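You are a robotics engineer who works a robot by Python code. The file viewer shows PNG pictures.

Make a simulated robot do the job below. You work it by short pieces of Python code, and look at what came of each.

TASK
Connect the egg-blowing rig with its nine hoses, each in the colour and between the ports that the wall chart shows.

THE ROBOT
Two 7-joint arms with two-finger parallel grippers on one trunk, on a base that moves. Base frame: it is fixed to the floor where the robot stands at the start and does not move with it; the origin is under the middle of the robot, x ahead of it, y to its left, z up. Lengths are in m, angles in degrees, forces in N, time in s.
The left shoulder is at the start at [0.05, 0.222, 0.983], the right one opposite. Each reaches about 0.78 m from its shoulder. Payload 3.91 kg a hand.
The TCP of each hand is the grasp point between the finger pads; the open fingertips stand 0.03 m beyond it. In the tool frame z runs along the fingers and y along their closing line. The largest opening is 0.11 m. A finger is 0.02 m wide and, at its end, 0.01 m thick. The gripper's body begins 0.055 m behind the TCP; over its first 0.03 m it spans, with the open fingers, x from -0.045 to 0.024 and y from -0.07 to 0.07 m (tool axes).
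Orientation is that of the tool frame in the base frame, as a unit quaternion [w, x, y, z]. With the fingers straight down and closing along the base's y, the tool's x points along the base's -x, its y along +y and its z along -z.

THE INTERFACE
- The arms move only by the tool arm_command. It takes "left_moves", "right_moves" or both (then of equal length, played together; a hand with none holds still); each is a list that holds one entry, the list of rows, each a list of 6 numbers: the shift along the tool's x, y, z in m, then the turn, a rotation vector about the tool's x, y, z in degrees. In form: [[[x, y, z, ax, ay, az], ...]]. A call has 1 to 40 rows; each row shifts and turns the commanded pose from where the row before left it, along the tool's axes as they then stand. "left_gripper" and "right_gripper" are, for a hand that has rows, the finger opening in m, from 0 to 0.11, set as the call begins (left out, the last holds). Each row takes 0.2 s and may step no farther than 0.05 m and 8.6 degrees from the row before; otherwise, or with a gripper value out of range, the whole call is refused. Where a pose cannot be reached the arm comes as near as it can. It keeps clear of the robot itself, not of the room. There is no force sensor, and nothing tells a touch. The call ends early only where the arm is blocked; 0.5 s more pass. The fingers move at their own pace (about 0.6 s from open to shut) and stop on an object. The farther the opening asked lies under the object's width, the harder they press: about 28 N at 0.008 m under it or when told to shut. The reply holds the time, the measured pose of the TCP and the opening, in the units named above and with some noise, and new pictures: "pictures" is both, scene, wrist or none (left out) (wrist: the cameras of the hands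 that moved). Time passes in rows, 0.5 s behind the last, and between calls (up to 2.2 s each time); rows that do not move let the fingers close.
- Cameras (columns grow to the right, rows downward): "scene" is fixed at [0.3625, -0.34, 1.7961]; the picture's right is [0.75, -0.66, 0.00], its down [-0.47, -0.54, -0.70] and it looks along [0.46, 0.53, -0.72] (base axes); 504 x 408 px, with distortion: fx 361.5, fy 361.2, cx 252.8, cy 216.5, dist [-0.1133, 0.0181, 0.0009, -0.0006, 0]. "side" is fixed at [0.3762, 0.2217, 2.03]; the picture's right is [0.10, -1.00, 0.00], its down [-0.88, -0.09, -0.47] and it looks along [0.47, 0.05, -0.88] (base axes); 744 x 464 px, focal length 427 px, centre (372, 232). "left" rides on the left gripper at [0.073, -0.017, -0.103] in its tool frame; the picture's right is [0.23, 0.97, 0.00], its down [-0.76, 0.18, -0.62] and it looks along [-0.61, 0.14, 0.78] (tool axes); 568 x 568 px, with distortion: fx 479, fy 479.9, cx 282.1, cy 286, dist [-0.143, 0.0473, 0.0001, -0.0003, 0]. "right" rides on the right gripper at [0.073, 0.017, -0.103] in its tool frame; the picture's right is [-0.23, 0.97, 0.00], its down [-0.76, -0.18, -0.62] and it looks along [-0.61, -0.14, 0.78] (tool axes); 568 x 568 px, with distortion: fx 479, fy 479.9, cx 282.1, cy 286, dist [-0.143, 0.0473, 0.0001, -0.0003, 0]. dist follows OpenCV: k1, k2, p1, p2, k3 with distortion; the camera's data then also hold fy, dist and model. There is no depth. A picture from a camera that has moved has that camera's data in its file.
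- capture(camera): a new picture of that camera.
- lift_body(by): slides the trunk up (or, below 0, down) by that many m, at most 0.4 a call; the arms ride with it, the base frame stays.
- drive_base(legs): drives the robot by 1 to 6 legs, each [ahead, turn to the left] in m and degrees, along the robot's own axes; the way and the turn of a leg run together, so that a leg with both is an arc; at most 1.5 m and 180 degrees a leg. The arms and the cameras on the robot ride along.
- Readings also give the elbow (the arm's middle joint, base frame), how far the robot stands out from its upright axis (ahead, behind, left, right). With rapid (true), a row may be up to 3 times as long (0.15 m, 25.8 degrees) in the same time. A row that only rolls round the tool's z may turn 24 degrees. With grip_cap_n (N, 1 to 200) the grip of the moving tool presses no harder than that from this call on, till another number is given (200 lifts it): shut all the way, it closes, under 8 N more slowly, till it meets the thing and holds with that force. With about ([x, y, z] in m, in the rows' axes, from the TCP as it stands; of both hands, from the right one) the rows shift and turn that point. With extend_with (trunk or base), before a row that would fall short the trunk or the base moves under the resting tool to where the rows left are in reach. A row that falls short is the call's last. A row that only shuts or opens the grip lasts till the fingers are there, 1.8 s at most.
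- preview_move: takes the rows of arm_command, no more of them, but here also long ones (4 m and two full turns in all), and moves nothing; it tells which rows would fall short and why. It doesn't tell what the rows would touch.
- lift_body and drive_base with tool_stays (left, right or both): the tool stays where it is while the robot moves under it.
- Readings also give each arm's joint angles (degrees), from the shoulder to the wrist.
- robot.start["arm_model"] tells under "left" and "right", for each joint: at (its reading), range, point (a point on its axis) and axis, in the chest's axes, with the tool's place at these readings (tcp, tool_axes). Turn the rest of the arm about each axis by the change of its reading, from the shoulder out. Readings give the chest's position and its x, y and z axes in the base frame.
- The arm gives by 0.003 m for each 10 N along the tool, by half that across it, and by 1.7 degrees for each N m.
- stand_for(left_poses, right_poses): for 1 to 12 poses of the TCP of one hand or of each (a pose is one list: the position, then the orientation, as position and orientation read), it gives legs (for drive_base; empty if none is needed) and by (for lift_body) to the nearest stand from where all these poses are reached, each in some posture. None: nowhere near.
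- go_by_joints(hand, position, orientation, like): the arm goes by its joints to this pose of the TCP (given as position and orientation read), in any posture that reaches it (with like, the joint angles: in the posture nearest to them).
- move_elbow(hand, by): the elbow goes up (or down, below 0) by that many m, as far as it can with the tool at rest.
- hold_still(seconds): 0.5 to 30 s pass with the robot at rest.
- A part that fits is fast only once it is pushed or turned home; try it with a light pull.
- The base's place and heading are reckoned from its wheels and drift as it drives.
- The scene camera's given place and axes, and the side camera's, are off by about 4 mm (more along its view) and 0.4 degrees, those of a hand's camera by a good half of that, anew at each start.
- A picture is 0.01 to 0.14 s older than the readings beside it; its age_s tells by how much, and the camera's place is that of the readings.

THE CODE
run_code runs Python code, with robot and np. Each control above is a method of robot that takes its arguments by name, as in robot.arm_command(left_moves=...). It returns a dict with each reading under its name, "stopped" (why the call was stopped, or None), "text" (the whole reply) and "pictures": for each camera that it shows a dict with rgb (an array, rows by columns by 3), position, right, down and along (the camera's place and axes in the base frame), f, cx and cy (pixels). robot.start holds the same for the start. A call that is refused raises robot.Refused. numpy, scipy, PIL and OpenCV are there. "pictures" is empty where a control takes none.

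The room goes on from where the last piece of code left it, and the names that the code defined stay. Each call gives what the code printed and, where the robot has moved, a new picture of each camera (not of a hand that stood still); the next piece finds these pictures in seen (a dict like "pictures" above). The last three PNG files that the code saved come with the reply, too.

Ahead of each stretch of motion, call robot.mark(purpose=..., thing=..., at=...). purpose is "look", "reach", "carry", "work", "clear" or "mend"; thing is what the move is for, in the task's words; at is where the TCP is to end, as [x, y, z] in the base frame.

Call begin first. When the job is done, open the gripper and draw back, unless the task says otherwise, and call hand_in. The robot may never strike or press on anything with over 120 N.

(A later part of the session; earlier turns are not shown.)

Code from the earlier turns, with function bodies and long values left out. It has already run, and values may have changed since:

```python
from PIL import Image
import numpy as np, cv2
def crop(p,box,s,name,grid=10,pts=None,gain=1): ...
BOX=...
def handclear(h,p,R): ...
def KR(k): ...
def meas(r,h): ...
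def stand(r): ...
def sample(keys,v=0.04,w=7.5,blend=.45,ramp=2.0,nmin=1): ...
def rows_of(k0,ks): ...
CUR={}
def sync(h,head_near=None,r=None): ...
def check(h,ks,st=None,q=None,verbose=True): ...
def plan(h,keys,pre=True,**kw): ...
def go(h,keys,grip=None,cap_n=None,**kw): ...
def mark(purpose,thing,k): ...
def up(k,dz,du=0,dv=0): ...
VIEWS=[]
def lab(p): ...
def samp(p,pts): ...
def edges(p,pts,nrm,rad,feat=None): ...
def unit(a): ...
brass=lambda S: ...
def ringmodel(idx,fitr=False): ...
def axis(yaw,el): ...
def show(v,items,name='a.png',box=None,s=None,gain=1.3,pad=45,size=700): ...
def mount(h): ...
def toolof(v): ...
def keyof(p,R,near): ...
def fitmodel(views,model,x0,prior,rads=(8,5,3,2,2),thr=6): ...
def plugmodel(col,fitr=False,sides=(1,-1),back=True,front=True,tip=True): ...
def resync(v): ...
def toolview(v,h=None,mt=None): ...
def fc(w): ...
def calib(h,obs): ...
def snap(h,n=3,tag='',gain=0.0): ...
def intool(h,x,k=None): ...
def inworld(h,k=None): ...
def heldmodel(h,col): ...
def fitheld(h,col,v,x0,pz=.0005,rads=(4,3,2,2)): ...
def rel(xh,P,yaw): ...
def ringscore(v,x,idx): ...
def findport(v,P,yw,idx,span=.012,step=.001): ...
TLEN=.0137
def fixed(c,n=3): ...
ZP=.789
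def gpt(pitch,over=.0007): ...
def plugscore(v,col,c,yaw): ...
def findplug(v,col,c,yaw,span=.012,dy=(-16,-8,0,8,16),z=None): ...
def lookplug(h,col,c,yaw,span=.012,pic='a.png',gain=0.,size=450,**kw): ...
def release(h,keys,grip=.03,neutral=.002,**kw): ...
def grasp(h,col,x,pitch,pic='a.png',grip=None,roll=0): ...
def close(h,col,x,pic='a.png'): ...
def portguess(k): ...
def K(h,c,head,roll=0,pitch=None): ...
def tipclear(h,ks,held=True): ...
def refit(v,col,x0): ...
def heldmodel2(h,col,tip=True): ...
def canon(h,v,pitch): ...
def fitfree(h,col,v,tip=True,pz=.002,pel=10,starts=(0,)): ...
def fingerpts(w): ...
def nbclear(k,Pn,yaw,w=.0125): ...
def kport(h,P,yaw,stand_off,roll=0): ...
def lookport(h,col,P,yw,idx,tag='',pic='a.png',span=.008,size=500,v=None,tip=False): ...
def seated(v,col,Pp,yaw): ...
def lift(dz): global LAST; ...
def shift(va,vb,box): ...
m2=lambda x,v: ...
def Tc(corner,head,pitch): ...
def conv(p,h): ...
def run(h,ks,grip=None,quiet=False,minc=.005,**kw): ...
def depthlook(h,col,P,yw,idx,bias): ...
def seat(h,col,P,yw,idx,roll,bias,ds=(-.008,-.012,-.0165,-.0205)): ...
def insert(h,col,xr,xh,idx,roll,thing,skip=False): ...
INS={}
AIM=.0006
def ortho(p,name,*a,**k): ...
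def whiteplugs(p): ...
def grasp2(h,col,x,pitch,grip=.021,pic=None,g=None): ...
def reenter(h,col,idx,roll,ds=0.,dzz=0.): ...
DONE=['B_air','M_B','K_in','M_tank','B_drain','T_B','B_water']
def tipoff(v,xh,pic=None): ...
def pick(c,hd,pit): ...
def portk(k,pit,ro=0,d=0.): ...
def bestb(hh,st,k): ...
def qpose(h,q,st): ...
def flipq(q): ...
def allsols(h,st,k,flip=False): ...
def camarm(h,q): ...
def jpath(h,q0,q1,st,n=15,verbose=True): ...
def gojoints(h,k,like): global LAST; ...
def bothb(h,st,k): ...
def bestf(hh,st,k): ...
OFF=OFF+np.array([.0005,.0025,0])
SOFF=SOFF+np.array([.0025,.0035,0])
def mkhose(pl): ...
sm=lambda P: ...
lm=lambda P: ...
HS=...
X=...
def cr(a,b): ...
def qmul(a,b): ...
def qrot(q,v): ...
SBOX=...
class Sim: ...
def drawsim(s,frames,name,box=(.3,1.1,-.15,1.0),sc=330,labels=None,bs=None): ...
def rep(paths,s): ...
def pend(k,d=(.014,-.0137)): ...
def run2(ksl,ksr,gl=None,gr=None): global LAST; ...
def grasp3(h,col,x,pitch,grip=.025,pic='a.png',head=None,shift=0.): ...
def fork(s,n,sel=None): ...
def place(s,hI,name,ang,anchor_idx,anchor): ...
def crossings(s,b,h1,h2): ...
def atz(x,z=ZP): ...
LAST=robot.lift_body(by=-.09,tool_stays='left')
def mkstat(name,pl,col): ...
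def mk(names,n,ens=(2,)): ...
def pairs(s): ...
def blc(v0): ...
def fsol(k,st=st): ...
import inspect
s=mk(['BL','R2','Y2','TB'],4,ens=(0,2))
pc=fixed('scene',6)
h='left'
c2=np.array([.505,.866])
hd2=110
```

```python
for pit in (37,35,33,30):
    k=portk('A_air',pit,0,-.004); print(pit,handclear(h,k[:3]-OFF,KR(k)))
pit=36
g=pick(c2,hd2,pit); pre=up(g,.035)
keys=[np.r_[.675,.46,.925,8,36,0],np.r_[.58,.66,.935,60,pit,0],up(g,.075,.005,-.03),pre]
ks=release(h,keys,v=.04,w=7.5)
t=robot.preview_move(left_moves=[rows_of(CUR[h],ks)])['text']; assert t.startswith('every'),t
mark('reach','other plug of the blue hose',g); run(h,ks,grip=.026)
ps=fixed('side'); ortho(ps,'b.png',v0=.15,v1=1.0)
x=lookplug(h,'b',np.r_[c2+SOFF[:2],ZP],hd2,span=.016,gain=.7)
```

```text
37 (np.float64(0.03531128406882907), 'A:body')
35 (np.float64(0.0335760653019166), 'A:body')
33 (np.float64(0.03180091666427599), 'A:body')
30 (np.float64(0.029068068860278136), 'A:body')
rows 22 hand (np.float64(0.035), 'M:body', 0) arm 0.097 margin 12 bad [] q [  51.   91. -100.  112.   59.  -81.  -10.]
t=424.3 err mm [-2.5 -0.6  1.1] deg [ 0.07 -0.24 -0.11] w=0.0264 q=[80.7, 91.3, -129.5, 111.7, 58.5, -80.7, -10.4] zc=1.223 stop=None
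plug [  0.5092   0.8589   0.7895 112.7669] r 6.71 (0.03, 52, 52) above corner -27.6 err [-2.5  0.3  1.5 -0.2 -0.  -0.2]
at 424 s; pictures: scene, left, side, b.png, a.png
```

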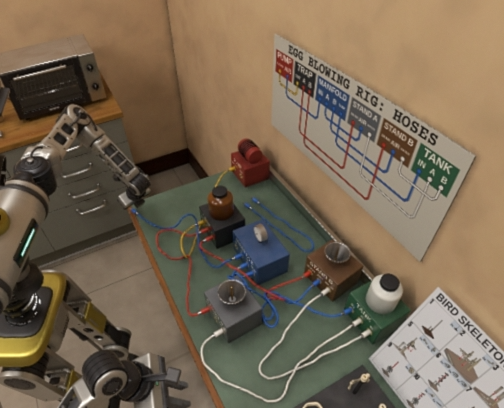

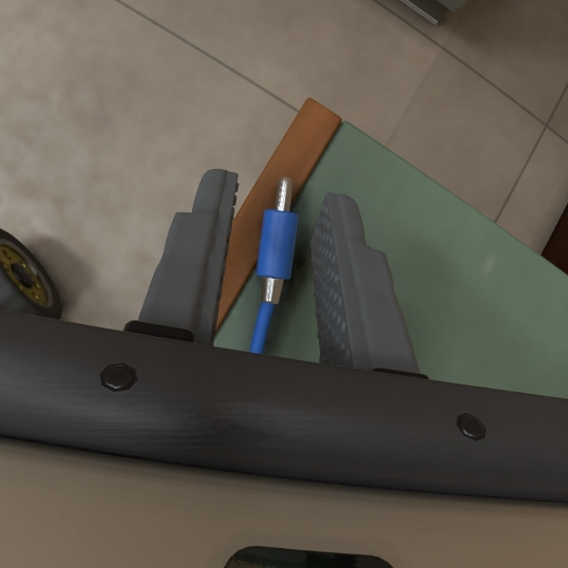

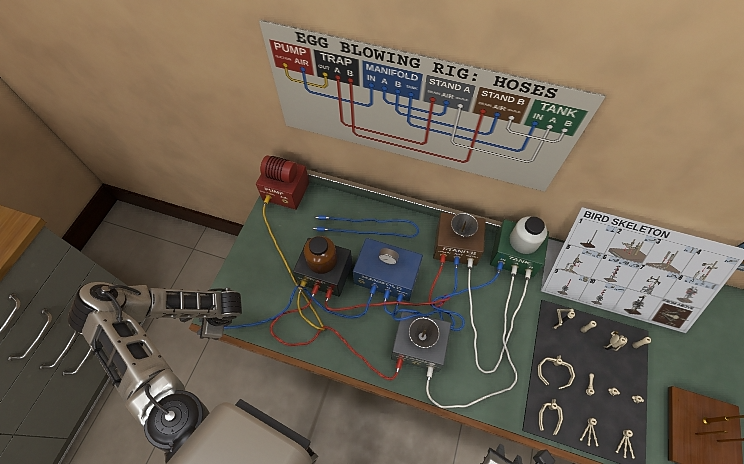

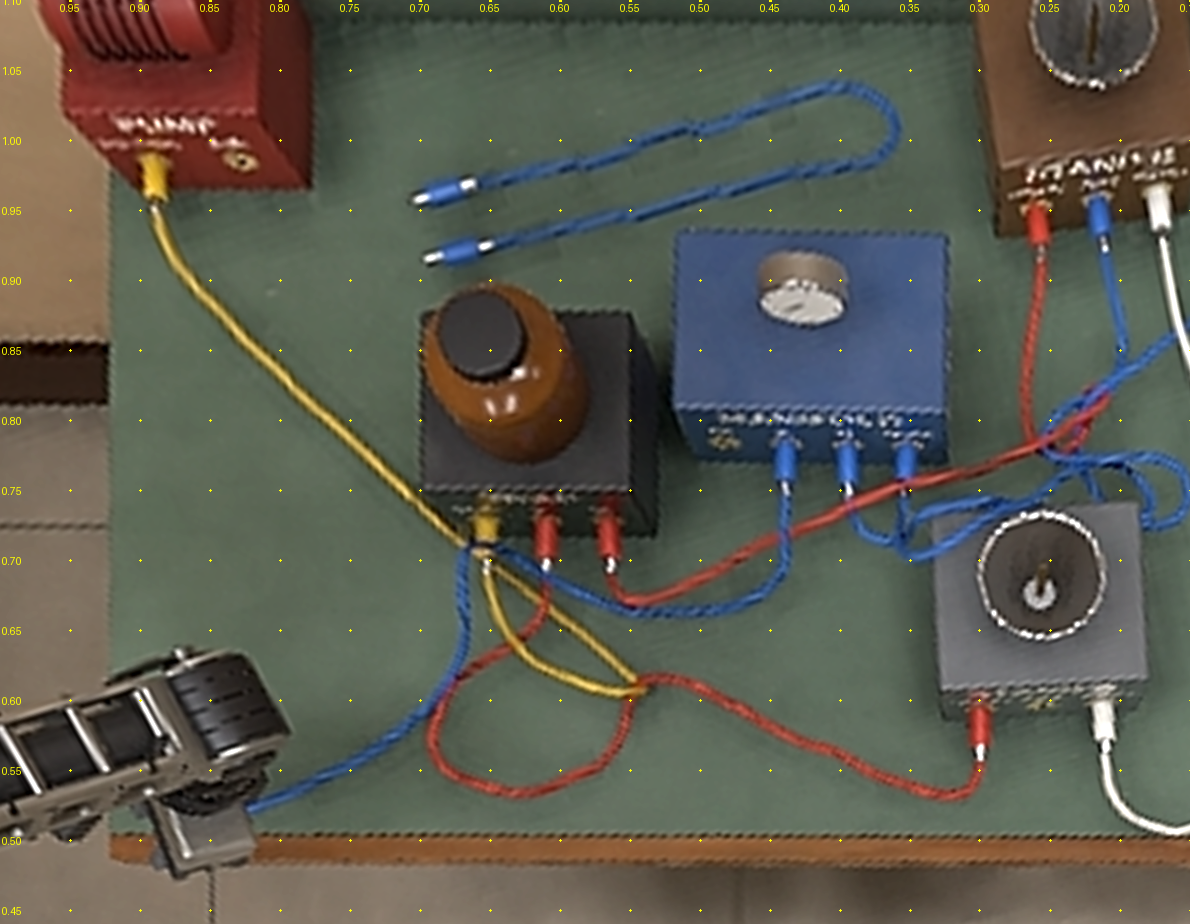

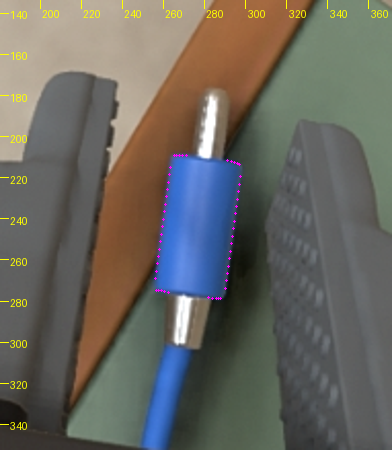

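```python
ps=fixed('side',8); pc=fixed('scene',8)
crop(ps,(255,255,395,365),8,'a.png',gain=1.5); crop(pc,(150,195,260,290),10,'b.png',gain=1.5)
```

```text
at 424 s; pictures: a.png, b.png
```

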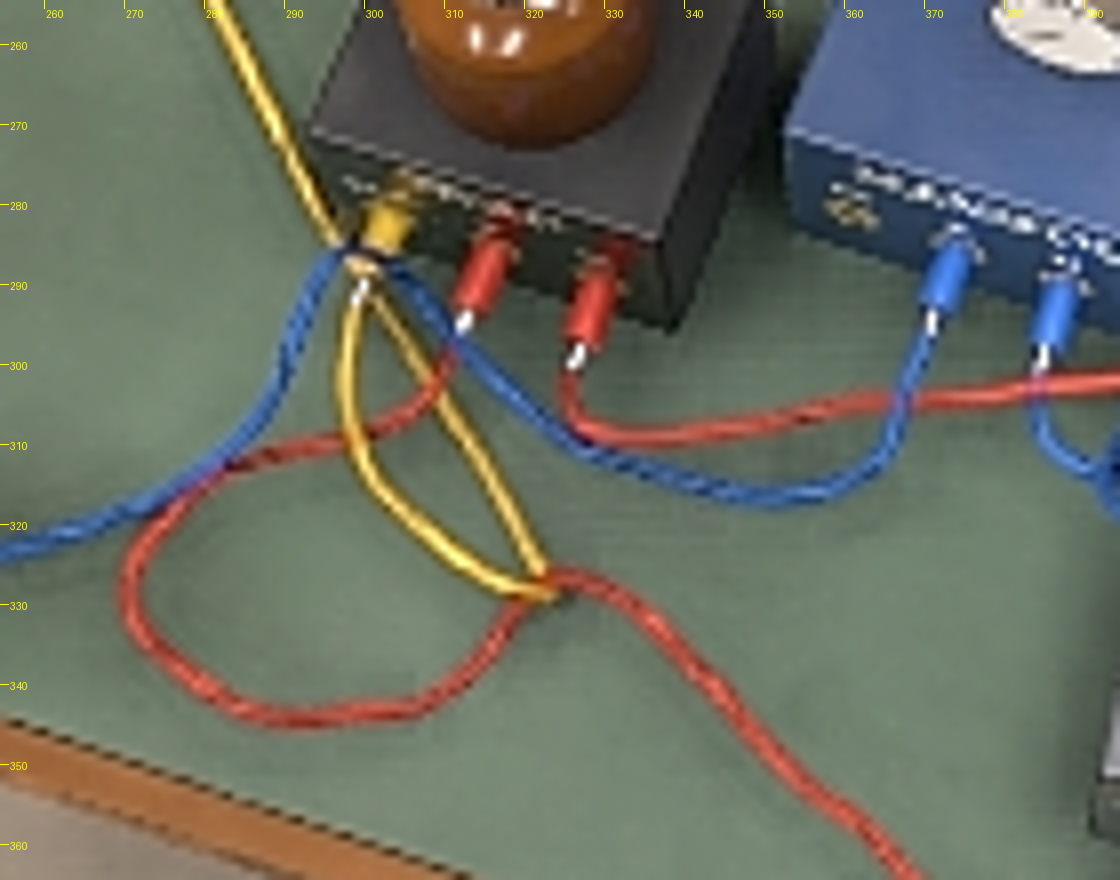

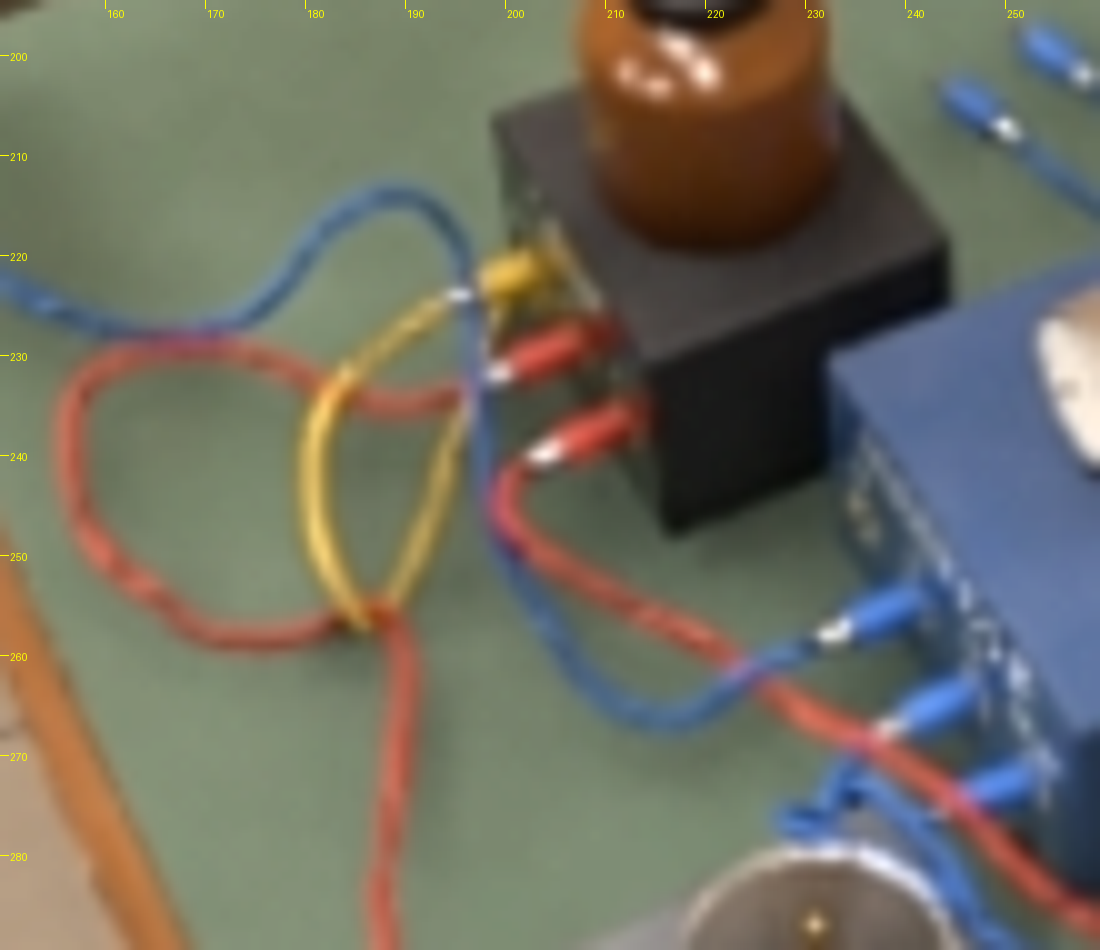

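```python
x=atz(x)
x,ok=grasp3(h,'b',x,pit)
print(ok,inworld(h))
s2=fork(s,3,sel=[0,1,4,5])
c3=[[(.515,.845,.83,110),(.55,.70,.89,80),(.54,.48,.895,45),(.50,.30,.87,15),(.52,.252,.84,3)],
    [(.515,.845,.83,110),(.54,.72,.92,80),(.52,.48,.93,45),(.49,.30,.88,15),(.52,.252,.84,3)],
    [(.515,.845,.83,110),(.52,.70,.89,70),(.49,.48,.89,30),(.49,.30,.87,8),(.52,.252,.84,3)]]
s2.carry(0,1,rep([p+pend('A_air') for p in c3],s2),3.0,.5)
drawsim(s2,[0],'b.png',box=(.35,.95,.1,.95),sc=400)
```

```text
rows 5 hand (np.float64(0.045), 'table:body', 4) arm 0.130 margin 25 bad [] q [  54.   84. -107.  103.   61.  -76.   -8.]
t=425.7 err mm [ 2.1  0.  -0.8] deg [-0.13 -0.2  -0.28] w=0.0253 q=[72.6, 83.5, -126.5, 103.6, 62.6, -74.7, -7.0] zc=1.2179 stop=None
plug [  0.5073   0.8587   0.7896 113.1811] r 6.72 (0.03, 52, 52) above corner 8.6 err [ 1.6  1.  -0.5 -0.2 -0.1 -0.1]
t=426.3 err mm [ 2.1  0.  -0.8] deg [-0.13 -0.2  -0.28] w=0.0123 q=[72.6, 83.5, -126.5, 103.6, 62.6, -74.7, -7.0] zc=1.2179 stop=None
held (array([ 0.0003, -0.0005,  0.0269]), array([ 0.8091, -0.0045,  0.5876])) (0.23, 32, 32) [-0.4 -0.4 -0.   0.3  0. ]
True [  0.5086   0.8591   0.7896 113.0238   0.0105]
at 426 s; pictures: scene, left, side, a.png, b.png
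```

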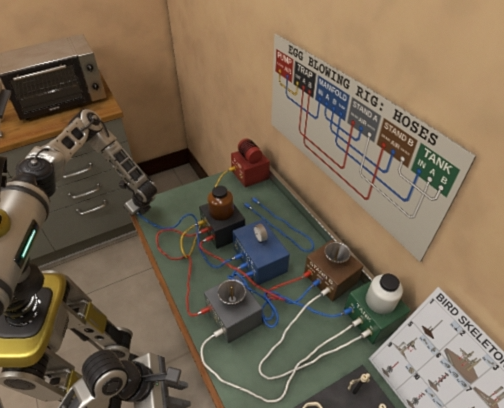

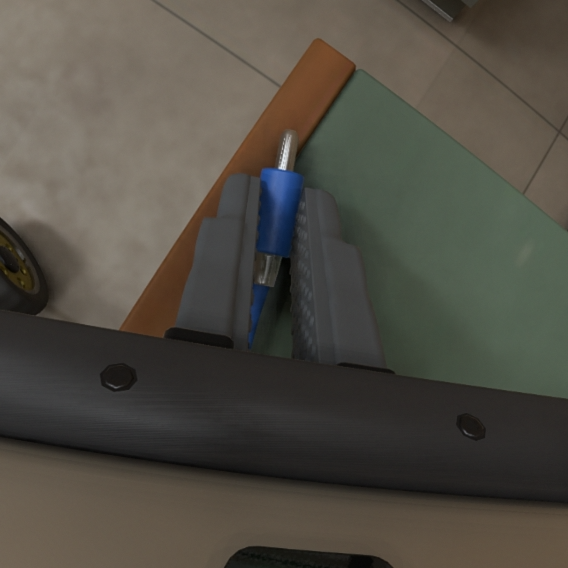

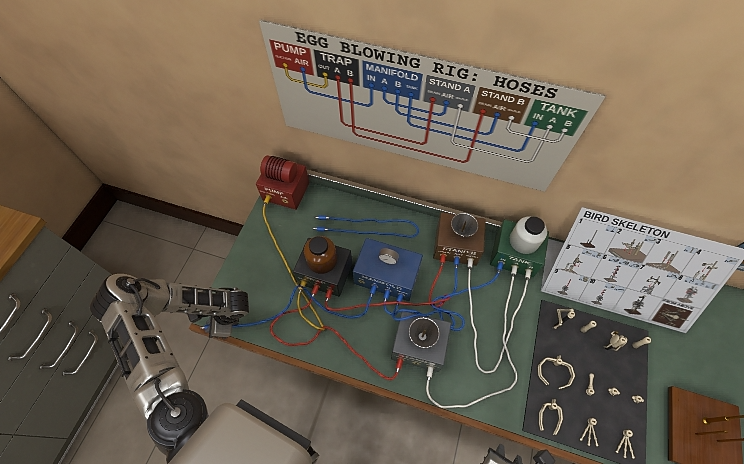

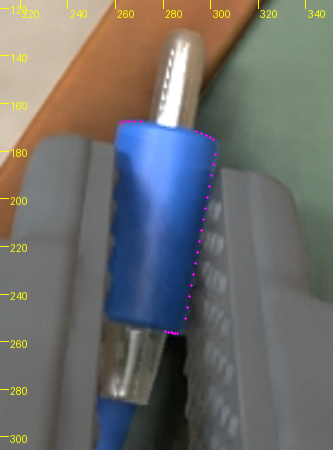

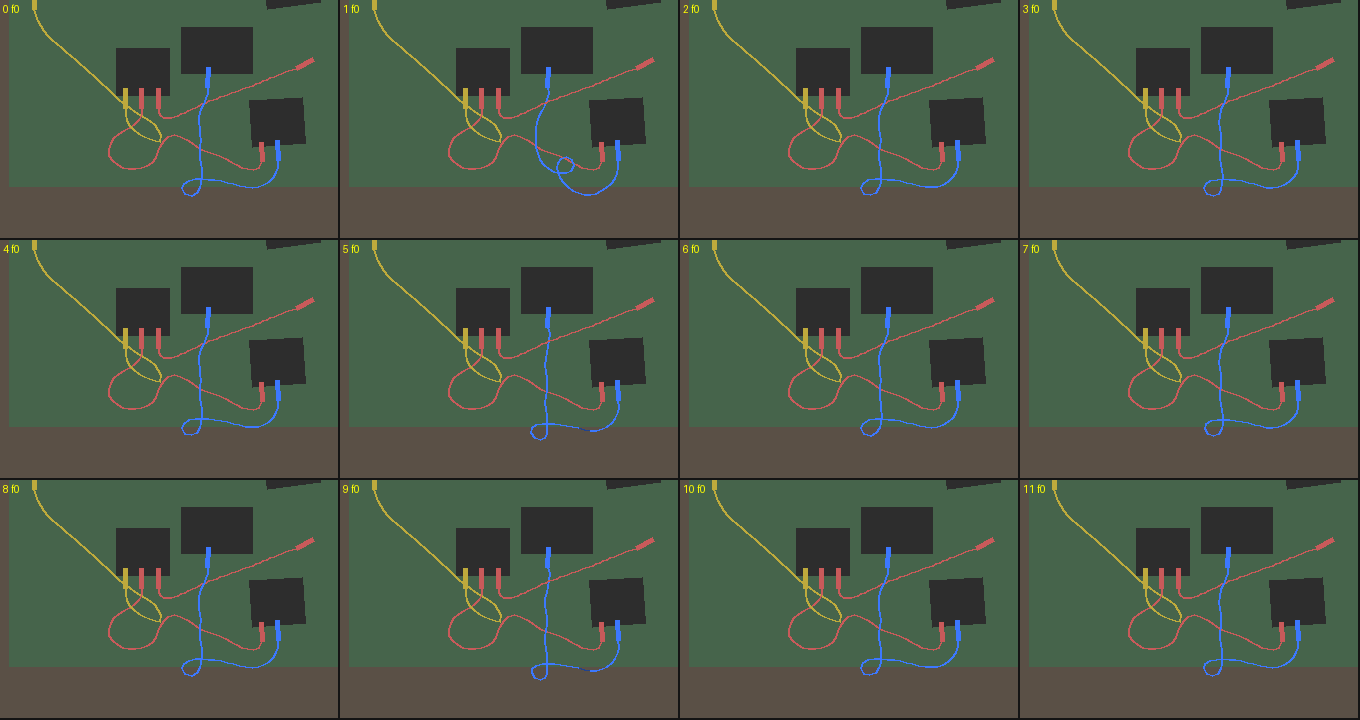

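```python
P,yw=portguess('A_air'); P[1]-=.0012
pth=[(.512,.85,.825,111),(.545,.70,.895,80),(.535,.48,.90,42),(.505,.30,.875,12),(.52,.254,.842,3)]
keys=[K(h,p[:3],p[3]) for p in pth]+[kport(h,P,yw,.014,0)]
ks=plan(h,keys,v=.04,w=7,pre=False); tipclear(h,ks[3:])
t=robot.preview_move(left_moves=[rows_of(CUR[h],ks)])['text']; assert t.startswith('every'),t
mark('carry','blue hose plug to Stand A air port',ks[-1]); run(h,ks)
v=snap(h,gain=.7); print(np.round(v['err']*[1e3,1e3,1e3,1,1,1],1))
xr,xh=lookport(h,'b',P,yw,[-1,0,1],pic='a.png')
ortho(fixed('side'),'b.png',u0=.38,v0=.05,v1=.9)
```

```text
rows 20 hand (np.float64(0.057), 'table:body', 0) arm 0.140 margin 7 bad [] q [  74.   -3. -116.   83.   46.  -85.  -51.]
fingers/plug (0.016, 'A', 16)
t=430.7 err mm [ 1.5  1.  -1.3] deg [ 0.2  -0.13 -0.28] w=0.0123 q=[76.9, -4.2, -119.7, 82.4, 48.6, -82.4, -48.8] zc=1.2183 stop=None
[ 1.   1.3 -1.5 -0.3  0.2  0.2]
  free fit [ 0.1  0.  -0.   0.4  3.4] (0.13, 32, 32)
port [0.5844 0.2547 0.8231 2.9483] (0.19, 100, 120) plug moved [-0.  -0.  -0.1  0.4  0. ] (0.24, 32, 32) tip rel [-13.68   0.41  -0.62] yaw/el rel 0.2 0.2 err [ 0.4  0.4 -0.4]
at 432 s; pictures: scene, left, side, a.png, b.png
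```

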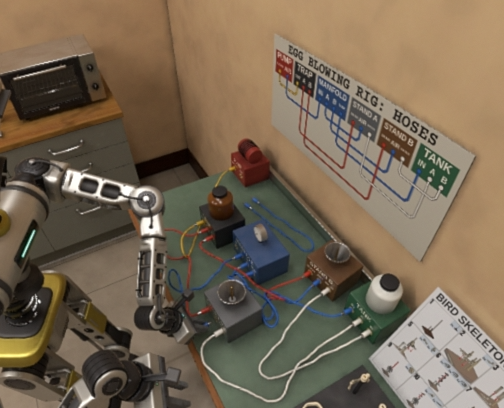

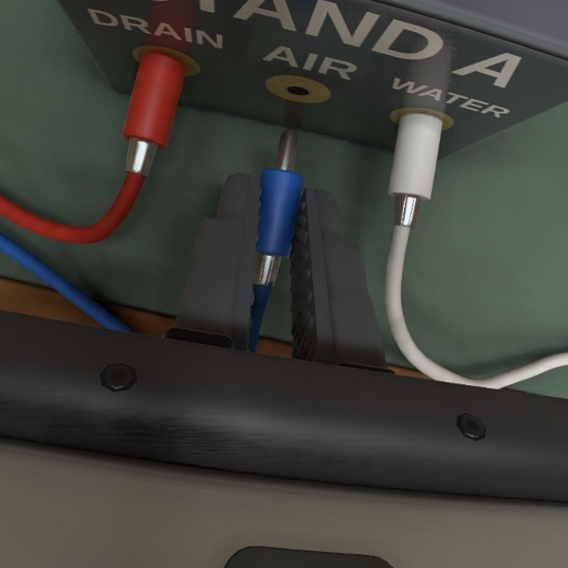

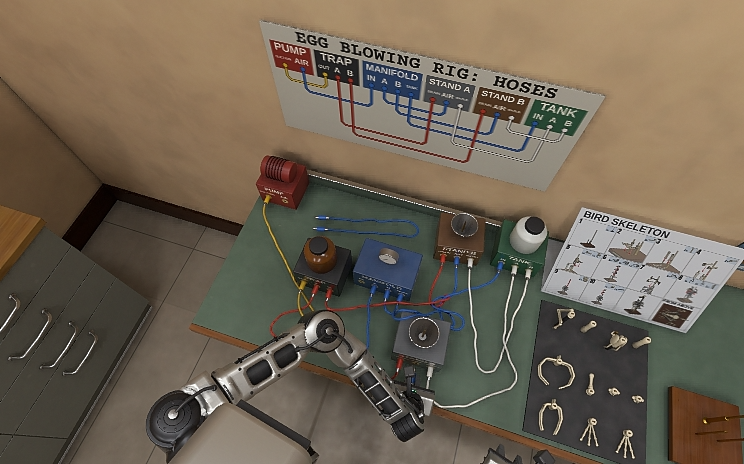

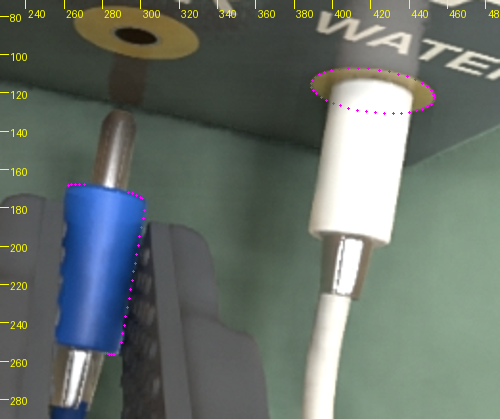

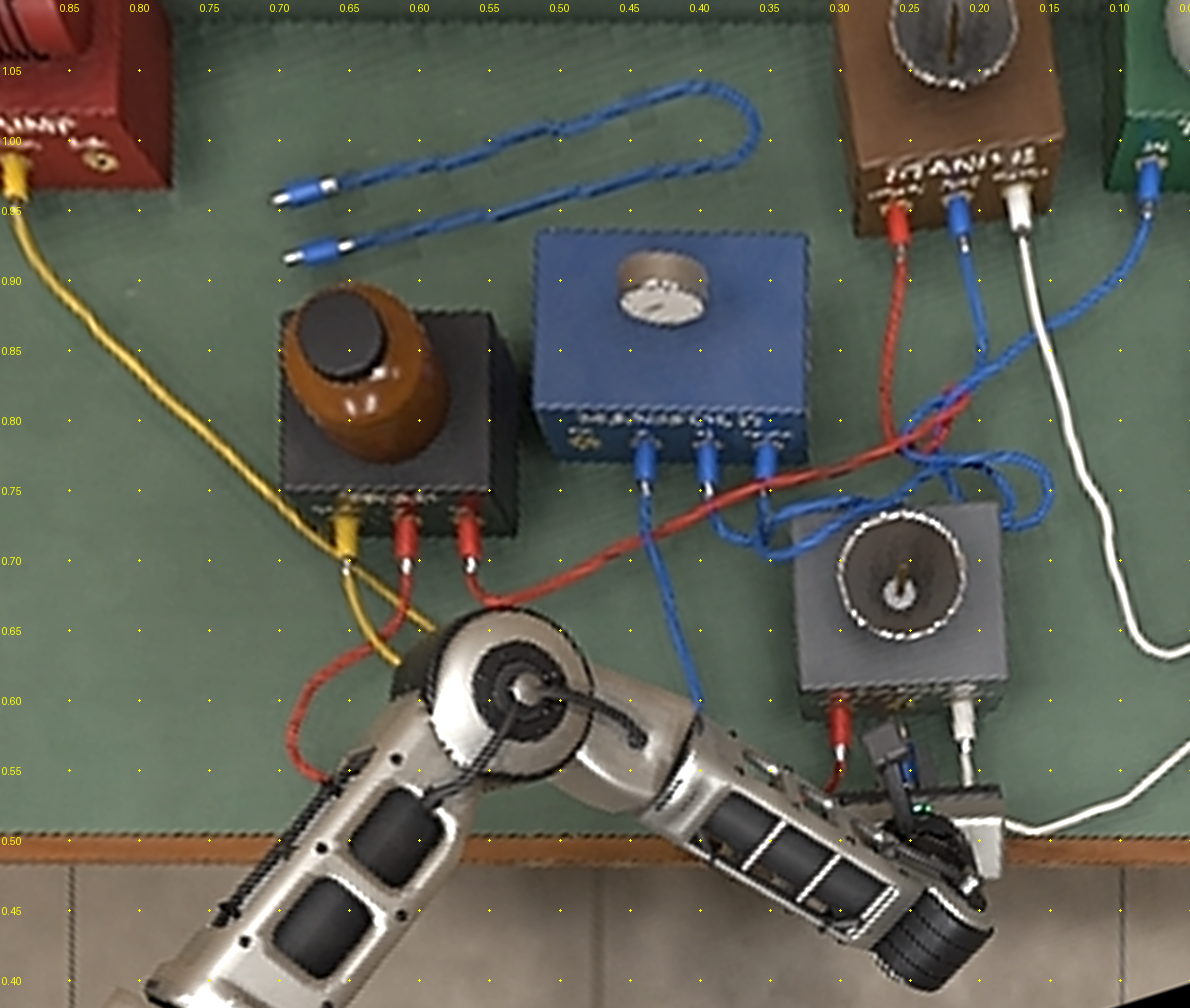

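```python
AIM=.0003
ok=insert(h,'b',xr,xh,[-1,0,1],0,'blue hose plug into Stand A air port')
```

```text
free fit [ 0.   0.1 -0.1 -0.5  1.6] (0.15, 32, 32)
port [0.5851 0.2551 0.8215 3.4322] (0.4, 87, 120) plug moved [ 0.   0.1 -0.1 -0.3  0.1] (0.25, 32, 32) tip rel [-2.64 -0.33  1.9 ] yaw/el rel -0.7 0.1 err [ 0.6 -0.7  1.2]
  free fit [ 0.1  0.1 -0.1 -0.3  3.4] (0.08, 32, 32)
port [0.5851 0.2549 0.8228 2.5745] (0.27, 89, 120) plug moved [ 0.   0.  -0.1 -0.3  0.1] (0.19, 32, 32) tip rel [-1.98  0.08 -1.05] yaw/el rel 0.1 0.1 err [ 0.5  0.3 -0.3]
  free fit [ 0.1  0.1 -0.1 -0.4  1.4] (0.05, 32, 32)
port [0.5852 0.2554 0.8225 2.8356] (0.46, 77, 120) plug moved [ 0.   0.  -0.1 -0.2  0.1] (0.26, 32, 32) tip rel [-1.58 -0.55  0.5 ] yaw/el rel -0.1 0.1 err [ 0.1 -0.2  0.5]
  free fit [ 0.2  0.  -0.2 -0.2  4.1] (0.07, 32, 32)
port [0.5865 0.255  0.819  1.3424] (0.75, 38, 120) plug moved [ 0.   0.  -0.1 -0.4  0.1] (0.23, 32, 32) tip rel [3.16 0.35 3.74] yaw/el rel 1.2 0.1 err [-0.7 -0.1  2. ]
depth 11.20 (coarse 11.0) [0.64 3.4 ] (0.65, 42, 120) slip -0.2 lag 9.1 err [-7.1 -0.4  2.1]
depth 12.43 (coarse 12.2) [0.55 3.55] (1.03, 25, 120) slip -0.3 lag 10.3 err [-9.7 -0.   2.5]
NOT HOME
at 438 s; pictures: scene, left, side, a.png
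```

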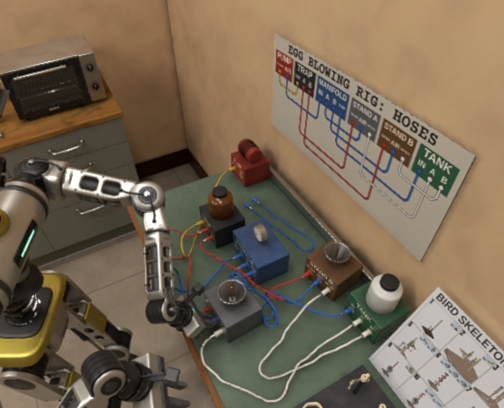

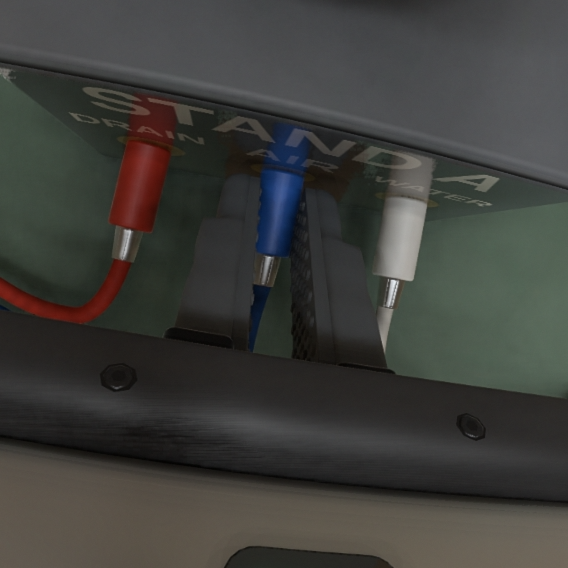

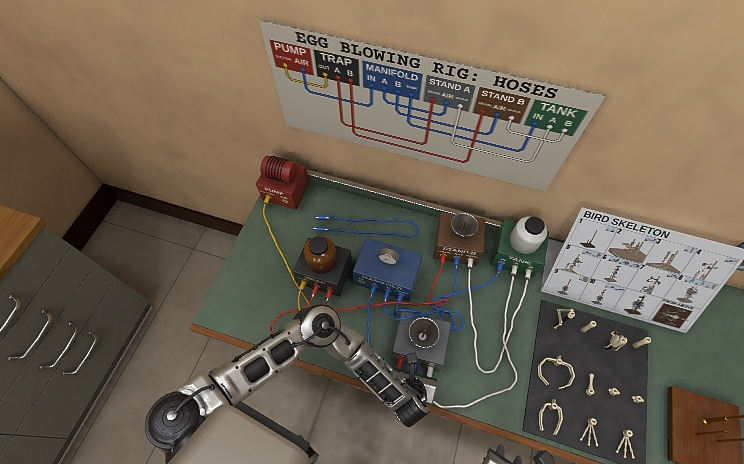

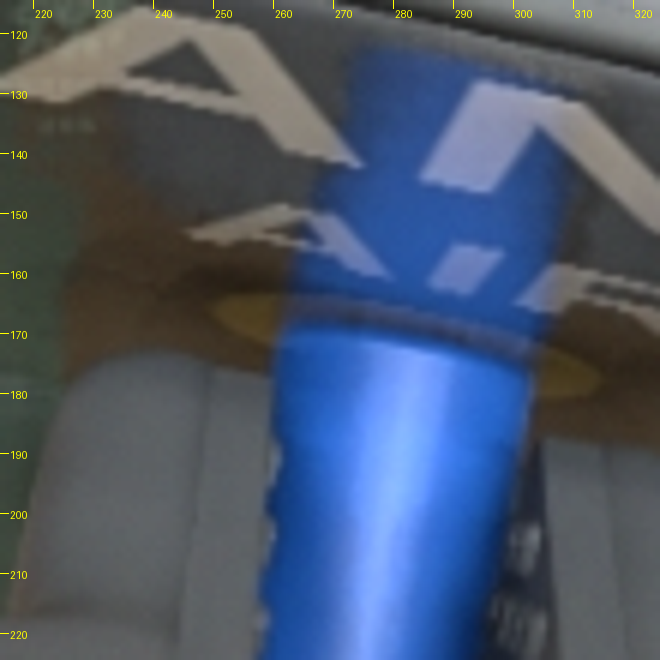

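```python
Pp,yw_=INS['P'],INS['yw']
r=depthlook(h,'b',Pp,yw_,[-1,0,1],np.array([0,0,0.]))
vA=VIEWS[-1]
vM=[v for v in VIEWS if abs(v['cmd'][1]-.43)<.01 and v['h']=='left'][-2]
im=Image.new('RGB',(1320,480)); im.paste(crop(vA,(225,135,335,215),6,None,gain=2.2),(0,0)); im.paste(crop(vM,(225,135,335,215),6,None,gain=2.2),(660,0)); im.save('a.png')
crop(vA,(90,100,450,300),3.5,'b.png',gain=2.2)
```

```text
depth 13.17 (coarse 13.2) [0.26 0.17] (0.86, 31, 120) slip -0.3 lag 9.6 err [-9.7 -0.   2.5]
at 438 s; pictures: a.png, b.png
```

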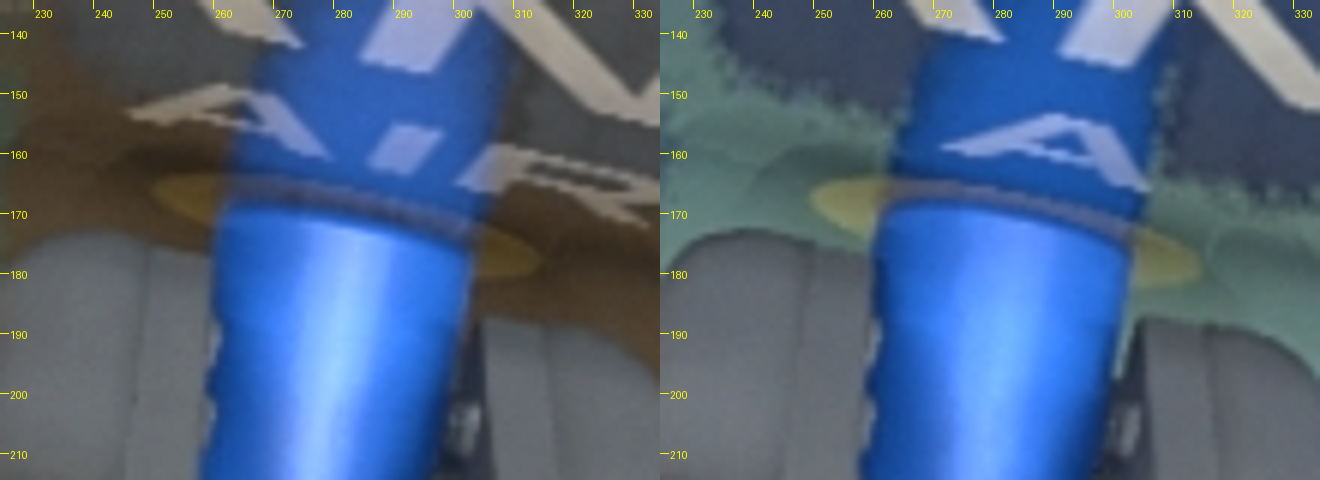

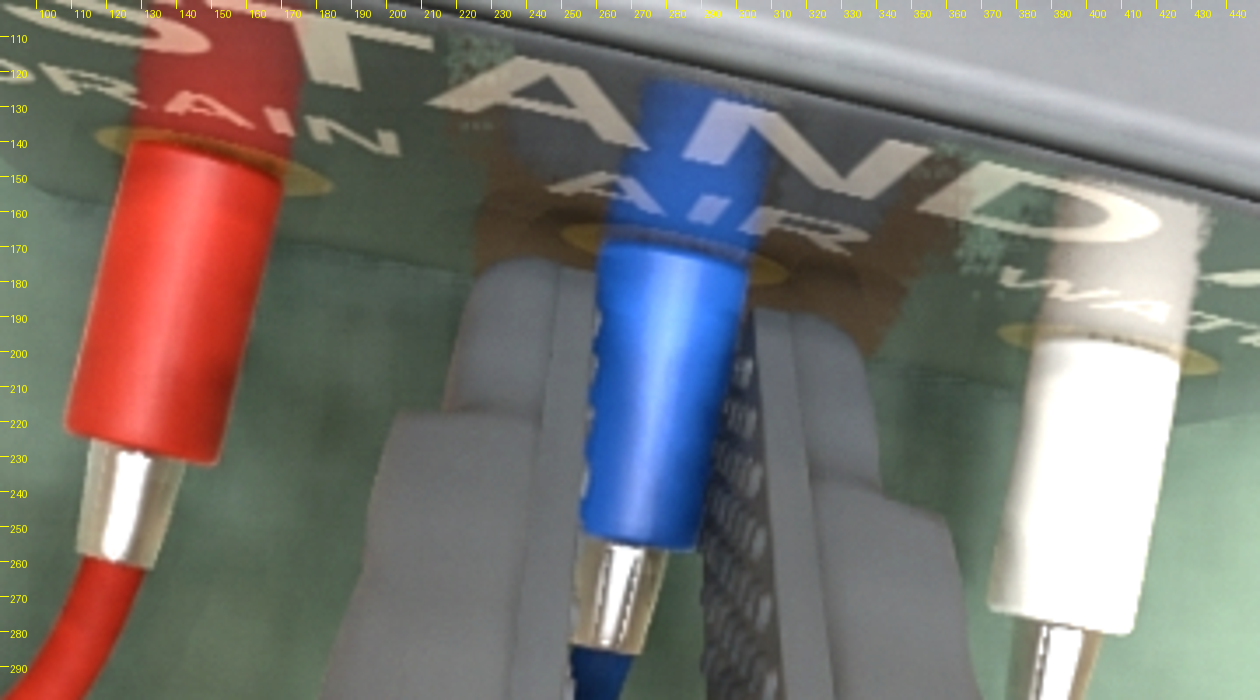

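```python
run(h,[kport(h,Pp,yw_,d_,0) for d_ in(-.016,-.0112)],quiet=True)
r=depthlook(h,'b',Pp,yw_,[-1,0,1],np.array([0,0,0.]))
im=Image.new('RGB',(1320,480)); im.paste(crop(VIEWS[-1],(225,135,335,215),6,None,gain=2.2),(0,0)); im.paste(crop(vA,(225,135,335,215),6,None,gain=2.2),(660,0)); im.save('a.png')
pc=fixed('scene',6); crop(pc,(140,220,280,370),7,'b.png',gain=1.4)
```

```text
depth 13.10 (coarse 13.2) [0.48 0.36] (0.55, 53, 120) slip -0.2 lag -2.1 err [1.7 0.6 1.8]
at 438 s; pictures: scene, side, a.png, b.png
```

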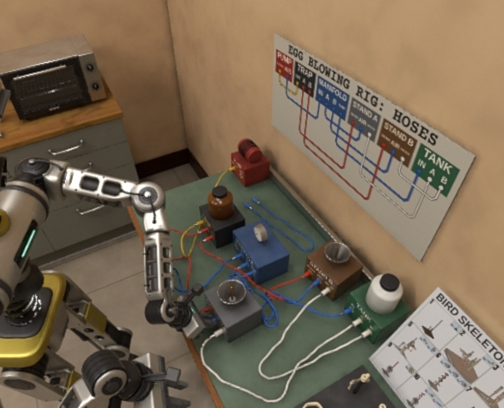

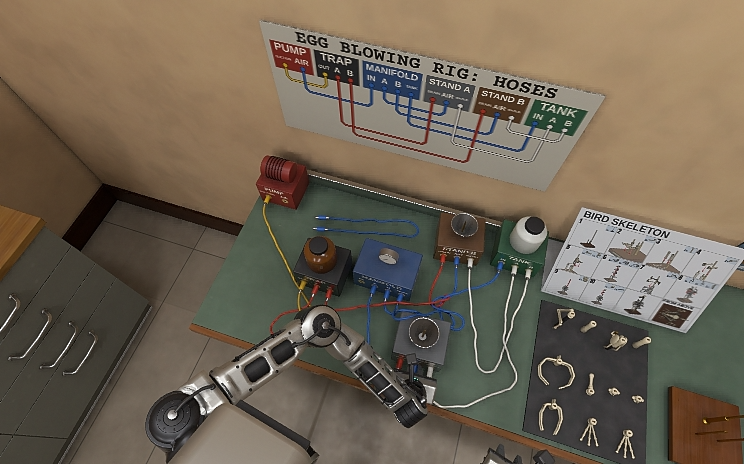

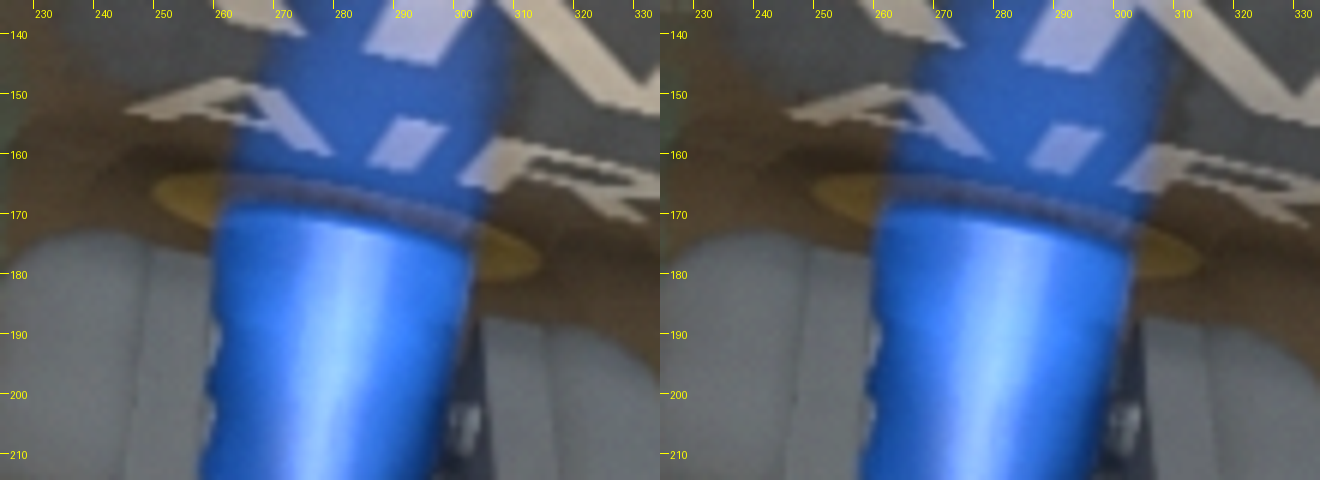

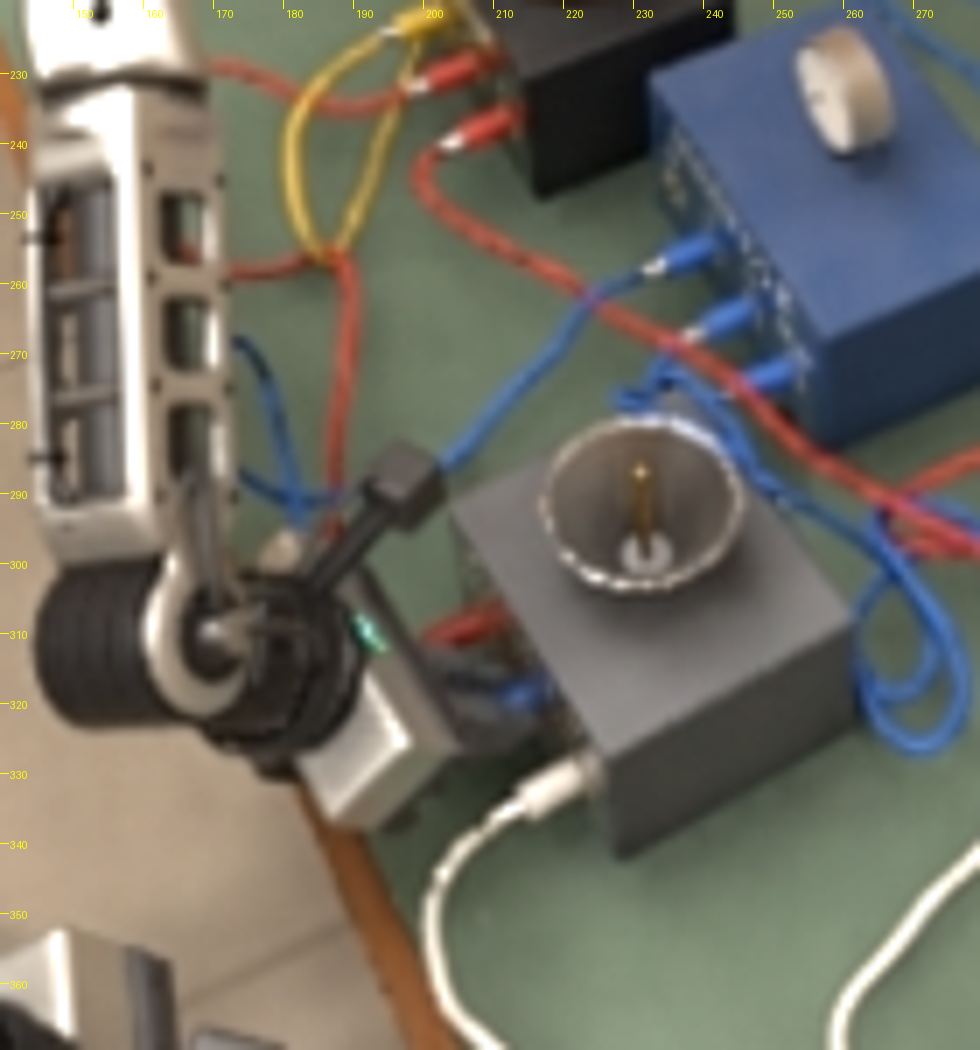

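```python
DONE.append('A_air')
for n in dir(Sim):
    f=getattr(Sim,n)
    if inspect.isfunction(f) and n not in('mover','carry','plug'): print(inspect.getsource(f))
X=HS['BB']; print(X[[0,1,-2,-1]], np.linalg.norm(np.diff(X[1:-1],axis=0),axis=1).sum(), BOX)
```

```text
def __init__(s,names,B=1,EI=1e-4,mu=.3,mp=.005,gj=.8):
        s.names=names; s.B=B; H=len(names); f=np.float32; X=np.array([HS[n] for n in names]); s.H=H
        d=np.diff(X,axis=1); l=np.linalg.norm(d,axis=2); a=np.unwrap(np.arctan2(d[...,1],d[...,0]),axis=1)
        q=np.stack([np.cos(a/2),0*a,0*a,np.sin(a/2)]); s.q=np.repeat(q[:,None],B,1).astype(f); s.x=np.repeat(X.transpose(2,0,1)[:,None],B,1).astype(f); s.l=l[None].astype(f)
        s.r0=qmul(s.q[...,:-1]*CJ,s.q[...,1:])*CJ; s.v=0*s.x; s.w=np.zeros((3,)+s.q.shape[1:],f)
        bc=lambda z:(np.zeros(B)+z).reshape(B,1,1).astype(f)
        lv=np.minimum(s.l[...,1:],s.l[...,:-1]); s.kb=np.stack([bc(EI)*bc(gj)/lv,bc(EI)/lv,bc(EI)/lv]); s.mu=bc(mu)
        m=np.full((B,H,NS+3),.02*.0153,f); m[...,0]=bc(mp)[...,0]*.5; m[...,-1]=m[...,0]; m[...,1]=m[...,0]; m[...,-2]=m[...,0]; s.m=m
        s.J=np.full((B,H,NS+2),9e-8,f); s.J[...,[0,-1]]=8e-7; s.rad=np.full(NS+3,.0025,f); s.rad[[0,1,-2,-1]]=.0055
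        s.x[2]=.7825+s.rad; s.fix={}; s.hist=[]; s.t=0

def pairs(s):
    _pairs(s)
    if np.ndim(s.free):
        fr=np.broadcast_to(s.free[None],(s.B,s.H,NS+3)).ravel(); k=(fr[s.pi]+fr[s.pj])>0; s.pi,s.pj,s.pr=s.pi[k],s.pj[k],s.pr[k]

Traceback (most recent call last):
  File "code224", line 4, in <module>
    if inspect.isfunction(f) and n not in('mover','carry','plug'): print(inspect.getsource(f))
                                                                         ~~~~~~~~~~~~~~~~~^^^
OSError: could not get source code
at 438 s; pictures: none, as the robot has not moved
```

```python
print([n for n in dir(Sim) if not n.startswith('__')]); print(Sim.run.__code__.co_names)
X=HS['BB']; print(X[[0,1,-2,-1]], np.linalg.norm(np.diff(X[1:-1],axis=0),axis=1).sum(), BOX)
print(portguess('P_air'),pend('P_air'),pend('M_in'))
s=mk(['BB','Y2','TB'],2,ens=(0,1,2))
print(s.plug(0,0)[0],s.plug(0,1)[0])
```

```text
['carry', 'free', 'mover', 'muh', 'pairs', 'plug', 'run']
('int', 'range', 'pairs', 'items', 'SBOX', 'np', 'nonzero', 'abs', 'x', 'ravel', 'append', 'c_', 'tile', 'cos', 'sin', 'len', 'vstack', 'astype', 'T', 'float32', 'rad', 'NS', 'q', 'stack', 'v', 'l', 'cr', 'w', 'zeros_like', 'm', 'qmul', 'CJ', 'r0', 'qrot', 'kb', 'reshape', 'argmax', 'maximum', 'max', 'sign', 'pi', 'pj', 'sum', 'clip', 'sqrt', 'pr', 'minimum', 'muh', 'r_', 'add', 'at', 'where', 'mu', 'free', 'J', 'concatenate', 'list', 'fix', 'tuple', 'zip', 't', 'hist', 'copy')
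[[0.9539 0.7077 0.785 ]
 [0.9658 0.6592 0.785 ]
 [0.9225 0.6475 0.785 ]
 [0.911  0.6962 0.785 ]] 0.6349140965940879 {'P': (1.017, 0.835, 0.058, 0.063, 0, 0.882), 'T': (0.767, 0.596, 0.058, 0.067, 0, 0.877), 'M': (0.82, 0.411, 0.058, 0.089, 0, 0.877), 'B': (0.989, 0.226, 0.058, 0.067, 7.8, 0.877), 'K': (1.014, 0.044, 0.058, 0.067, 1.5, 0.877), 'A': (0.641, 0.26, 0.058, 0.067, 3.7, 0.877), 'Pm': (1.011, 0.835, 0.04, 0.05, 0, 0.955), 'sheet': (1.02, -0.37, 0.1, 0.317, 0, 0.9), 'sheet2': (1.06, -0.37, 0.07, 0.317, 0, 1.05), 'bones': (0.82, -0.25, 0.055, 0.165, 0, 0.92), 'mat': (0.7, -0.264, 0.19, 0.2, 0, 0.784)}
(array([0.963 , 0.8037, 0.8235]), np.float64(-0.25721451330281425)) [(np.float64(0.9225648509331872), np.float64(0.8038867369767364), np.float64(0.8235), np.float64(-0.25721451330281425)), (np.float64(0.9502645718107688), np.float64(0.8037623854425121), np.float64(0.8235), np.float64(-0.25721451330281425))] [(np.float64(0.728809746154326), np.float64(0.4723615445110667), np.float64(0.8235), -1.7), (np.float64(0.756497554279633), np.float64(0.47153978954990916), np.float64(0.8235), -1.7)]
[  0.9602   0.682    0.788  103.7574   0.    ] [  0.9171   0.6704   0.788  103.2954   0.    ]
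at 438 s; pictures: none, as the robot has not moved
```

```python
SBOX0=list(SBOX)
SBOX[:]=SBOX0+[(.7705,.5925,.043,.018,a,.985) for a in np.radians([0,45,90,135])]+[(.8235,.4075,.012,.027,0,.93)]
s=mk(['BB','Y2','TB'],3,ens=(0,1,2))
p1=[[(.912,.685,.82,98),(.895,.76,.84,45),(.90,.80,.83,5)],
    [(.912,.685,.82,98),(.90,.79,.845,60),(.895,.81,.835,10)],
    [(.915,.68,.83,90),(.905,.74,.85,25),(.90,.795,.835,2)]]
s.carry(0,1,rep([p+pend('P_air') for p in p1],s),1.8,.5)
print(np.round(s.plug(0,0),3)); drawsim(s,[0],'a.png',box=(.6,1.12,.25,.95),sc=480); sB=s
```

```text
[[  0.961   0.769   0.788 114.031   0.   ]
 [  0.968   0.742   0.788 128.58    0.   ]
 [  0.959   0.779   0.788 109.893   0.   ]
 [  0.968   0.742   0.788 128.421   0.   ]
 [  0.969   0.741   0.788 127.159   0.   ]
 [  0.959   0.779   0.788 110.427   0.   ]
 [  0.961   0.773   0.788 113.209   0.   ]
 [  0.965   0.755   0.788 123.017   0.   ]
 [  0.959   0.783   0.788 109.398   0.   ]]
at 438 s; pictures: a.png
```

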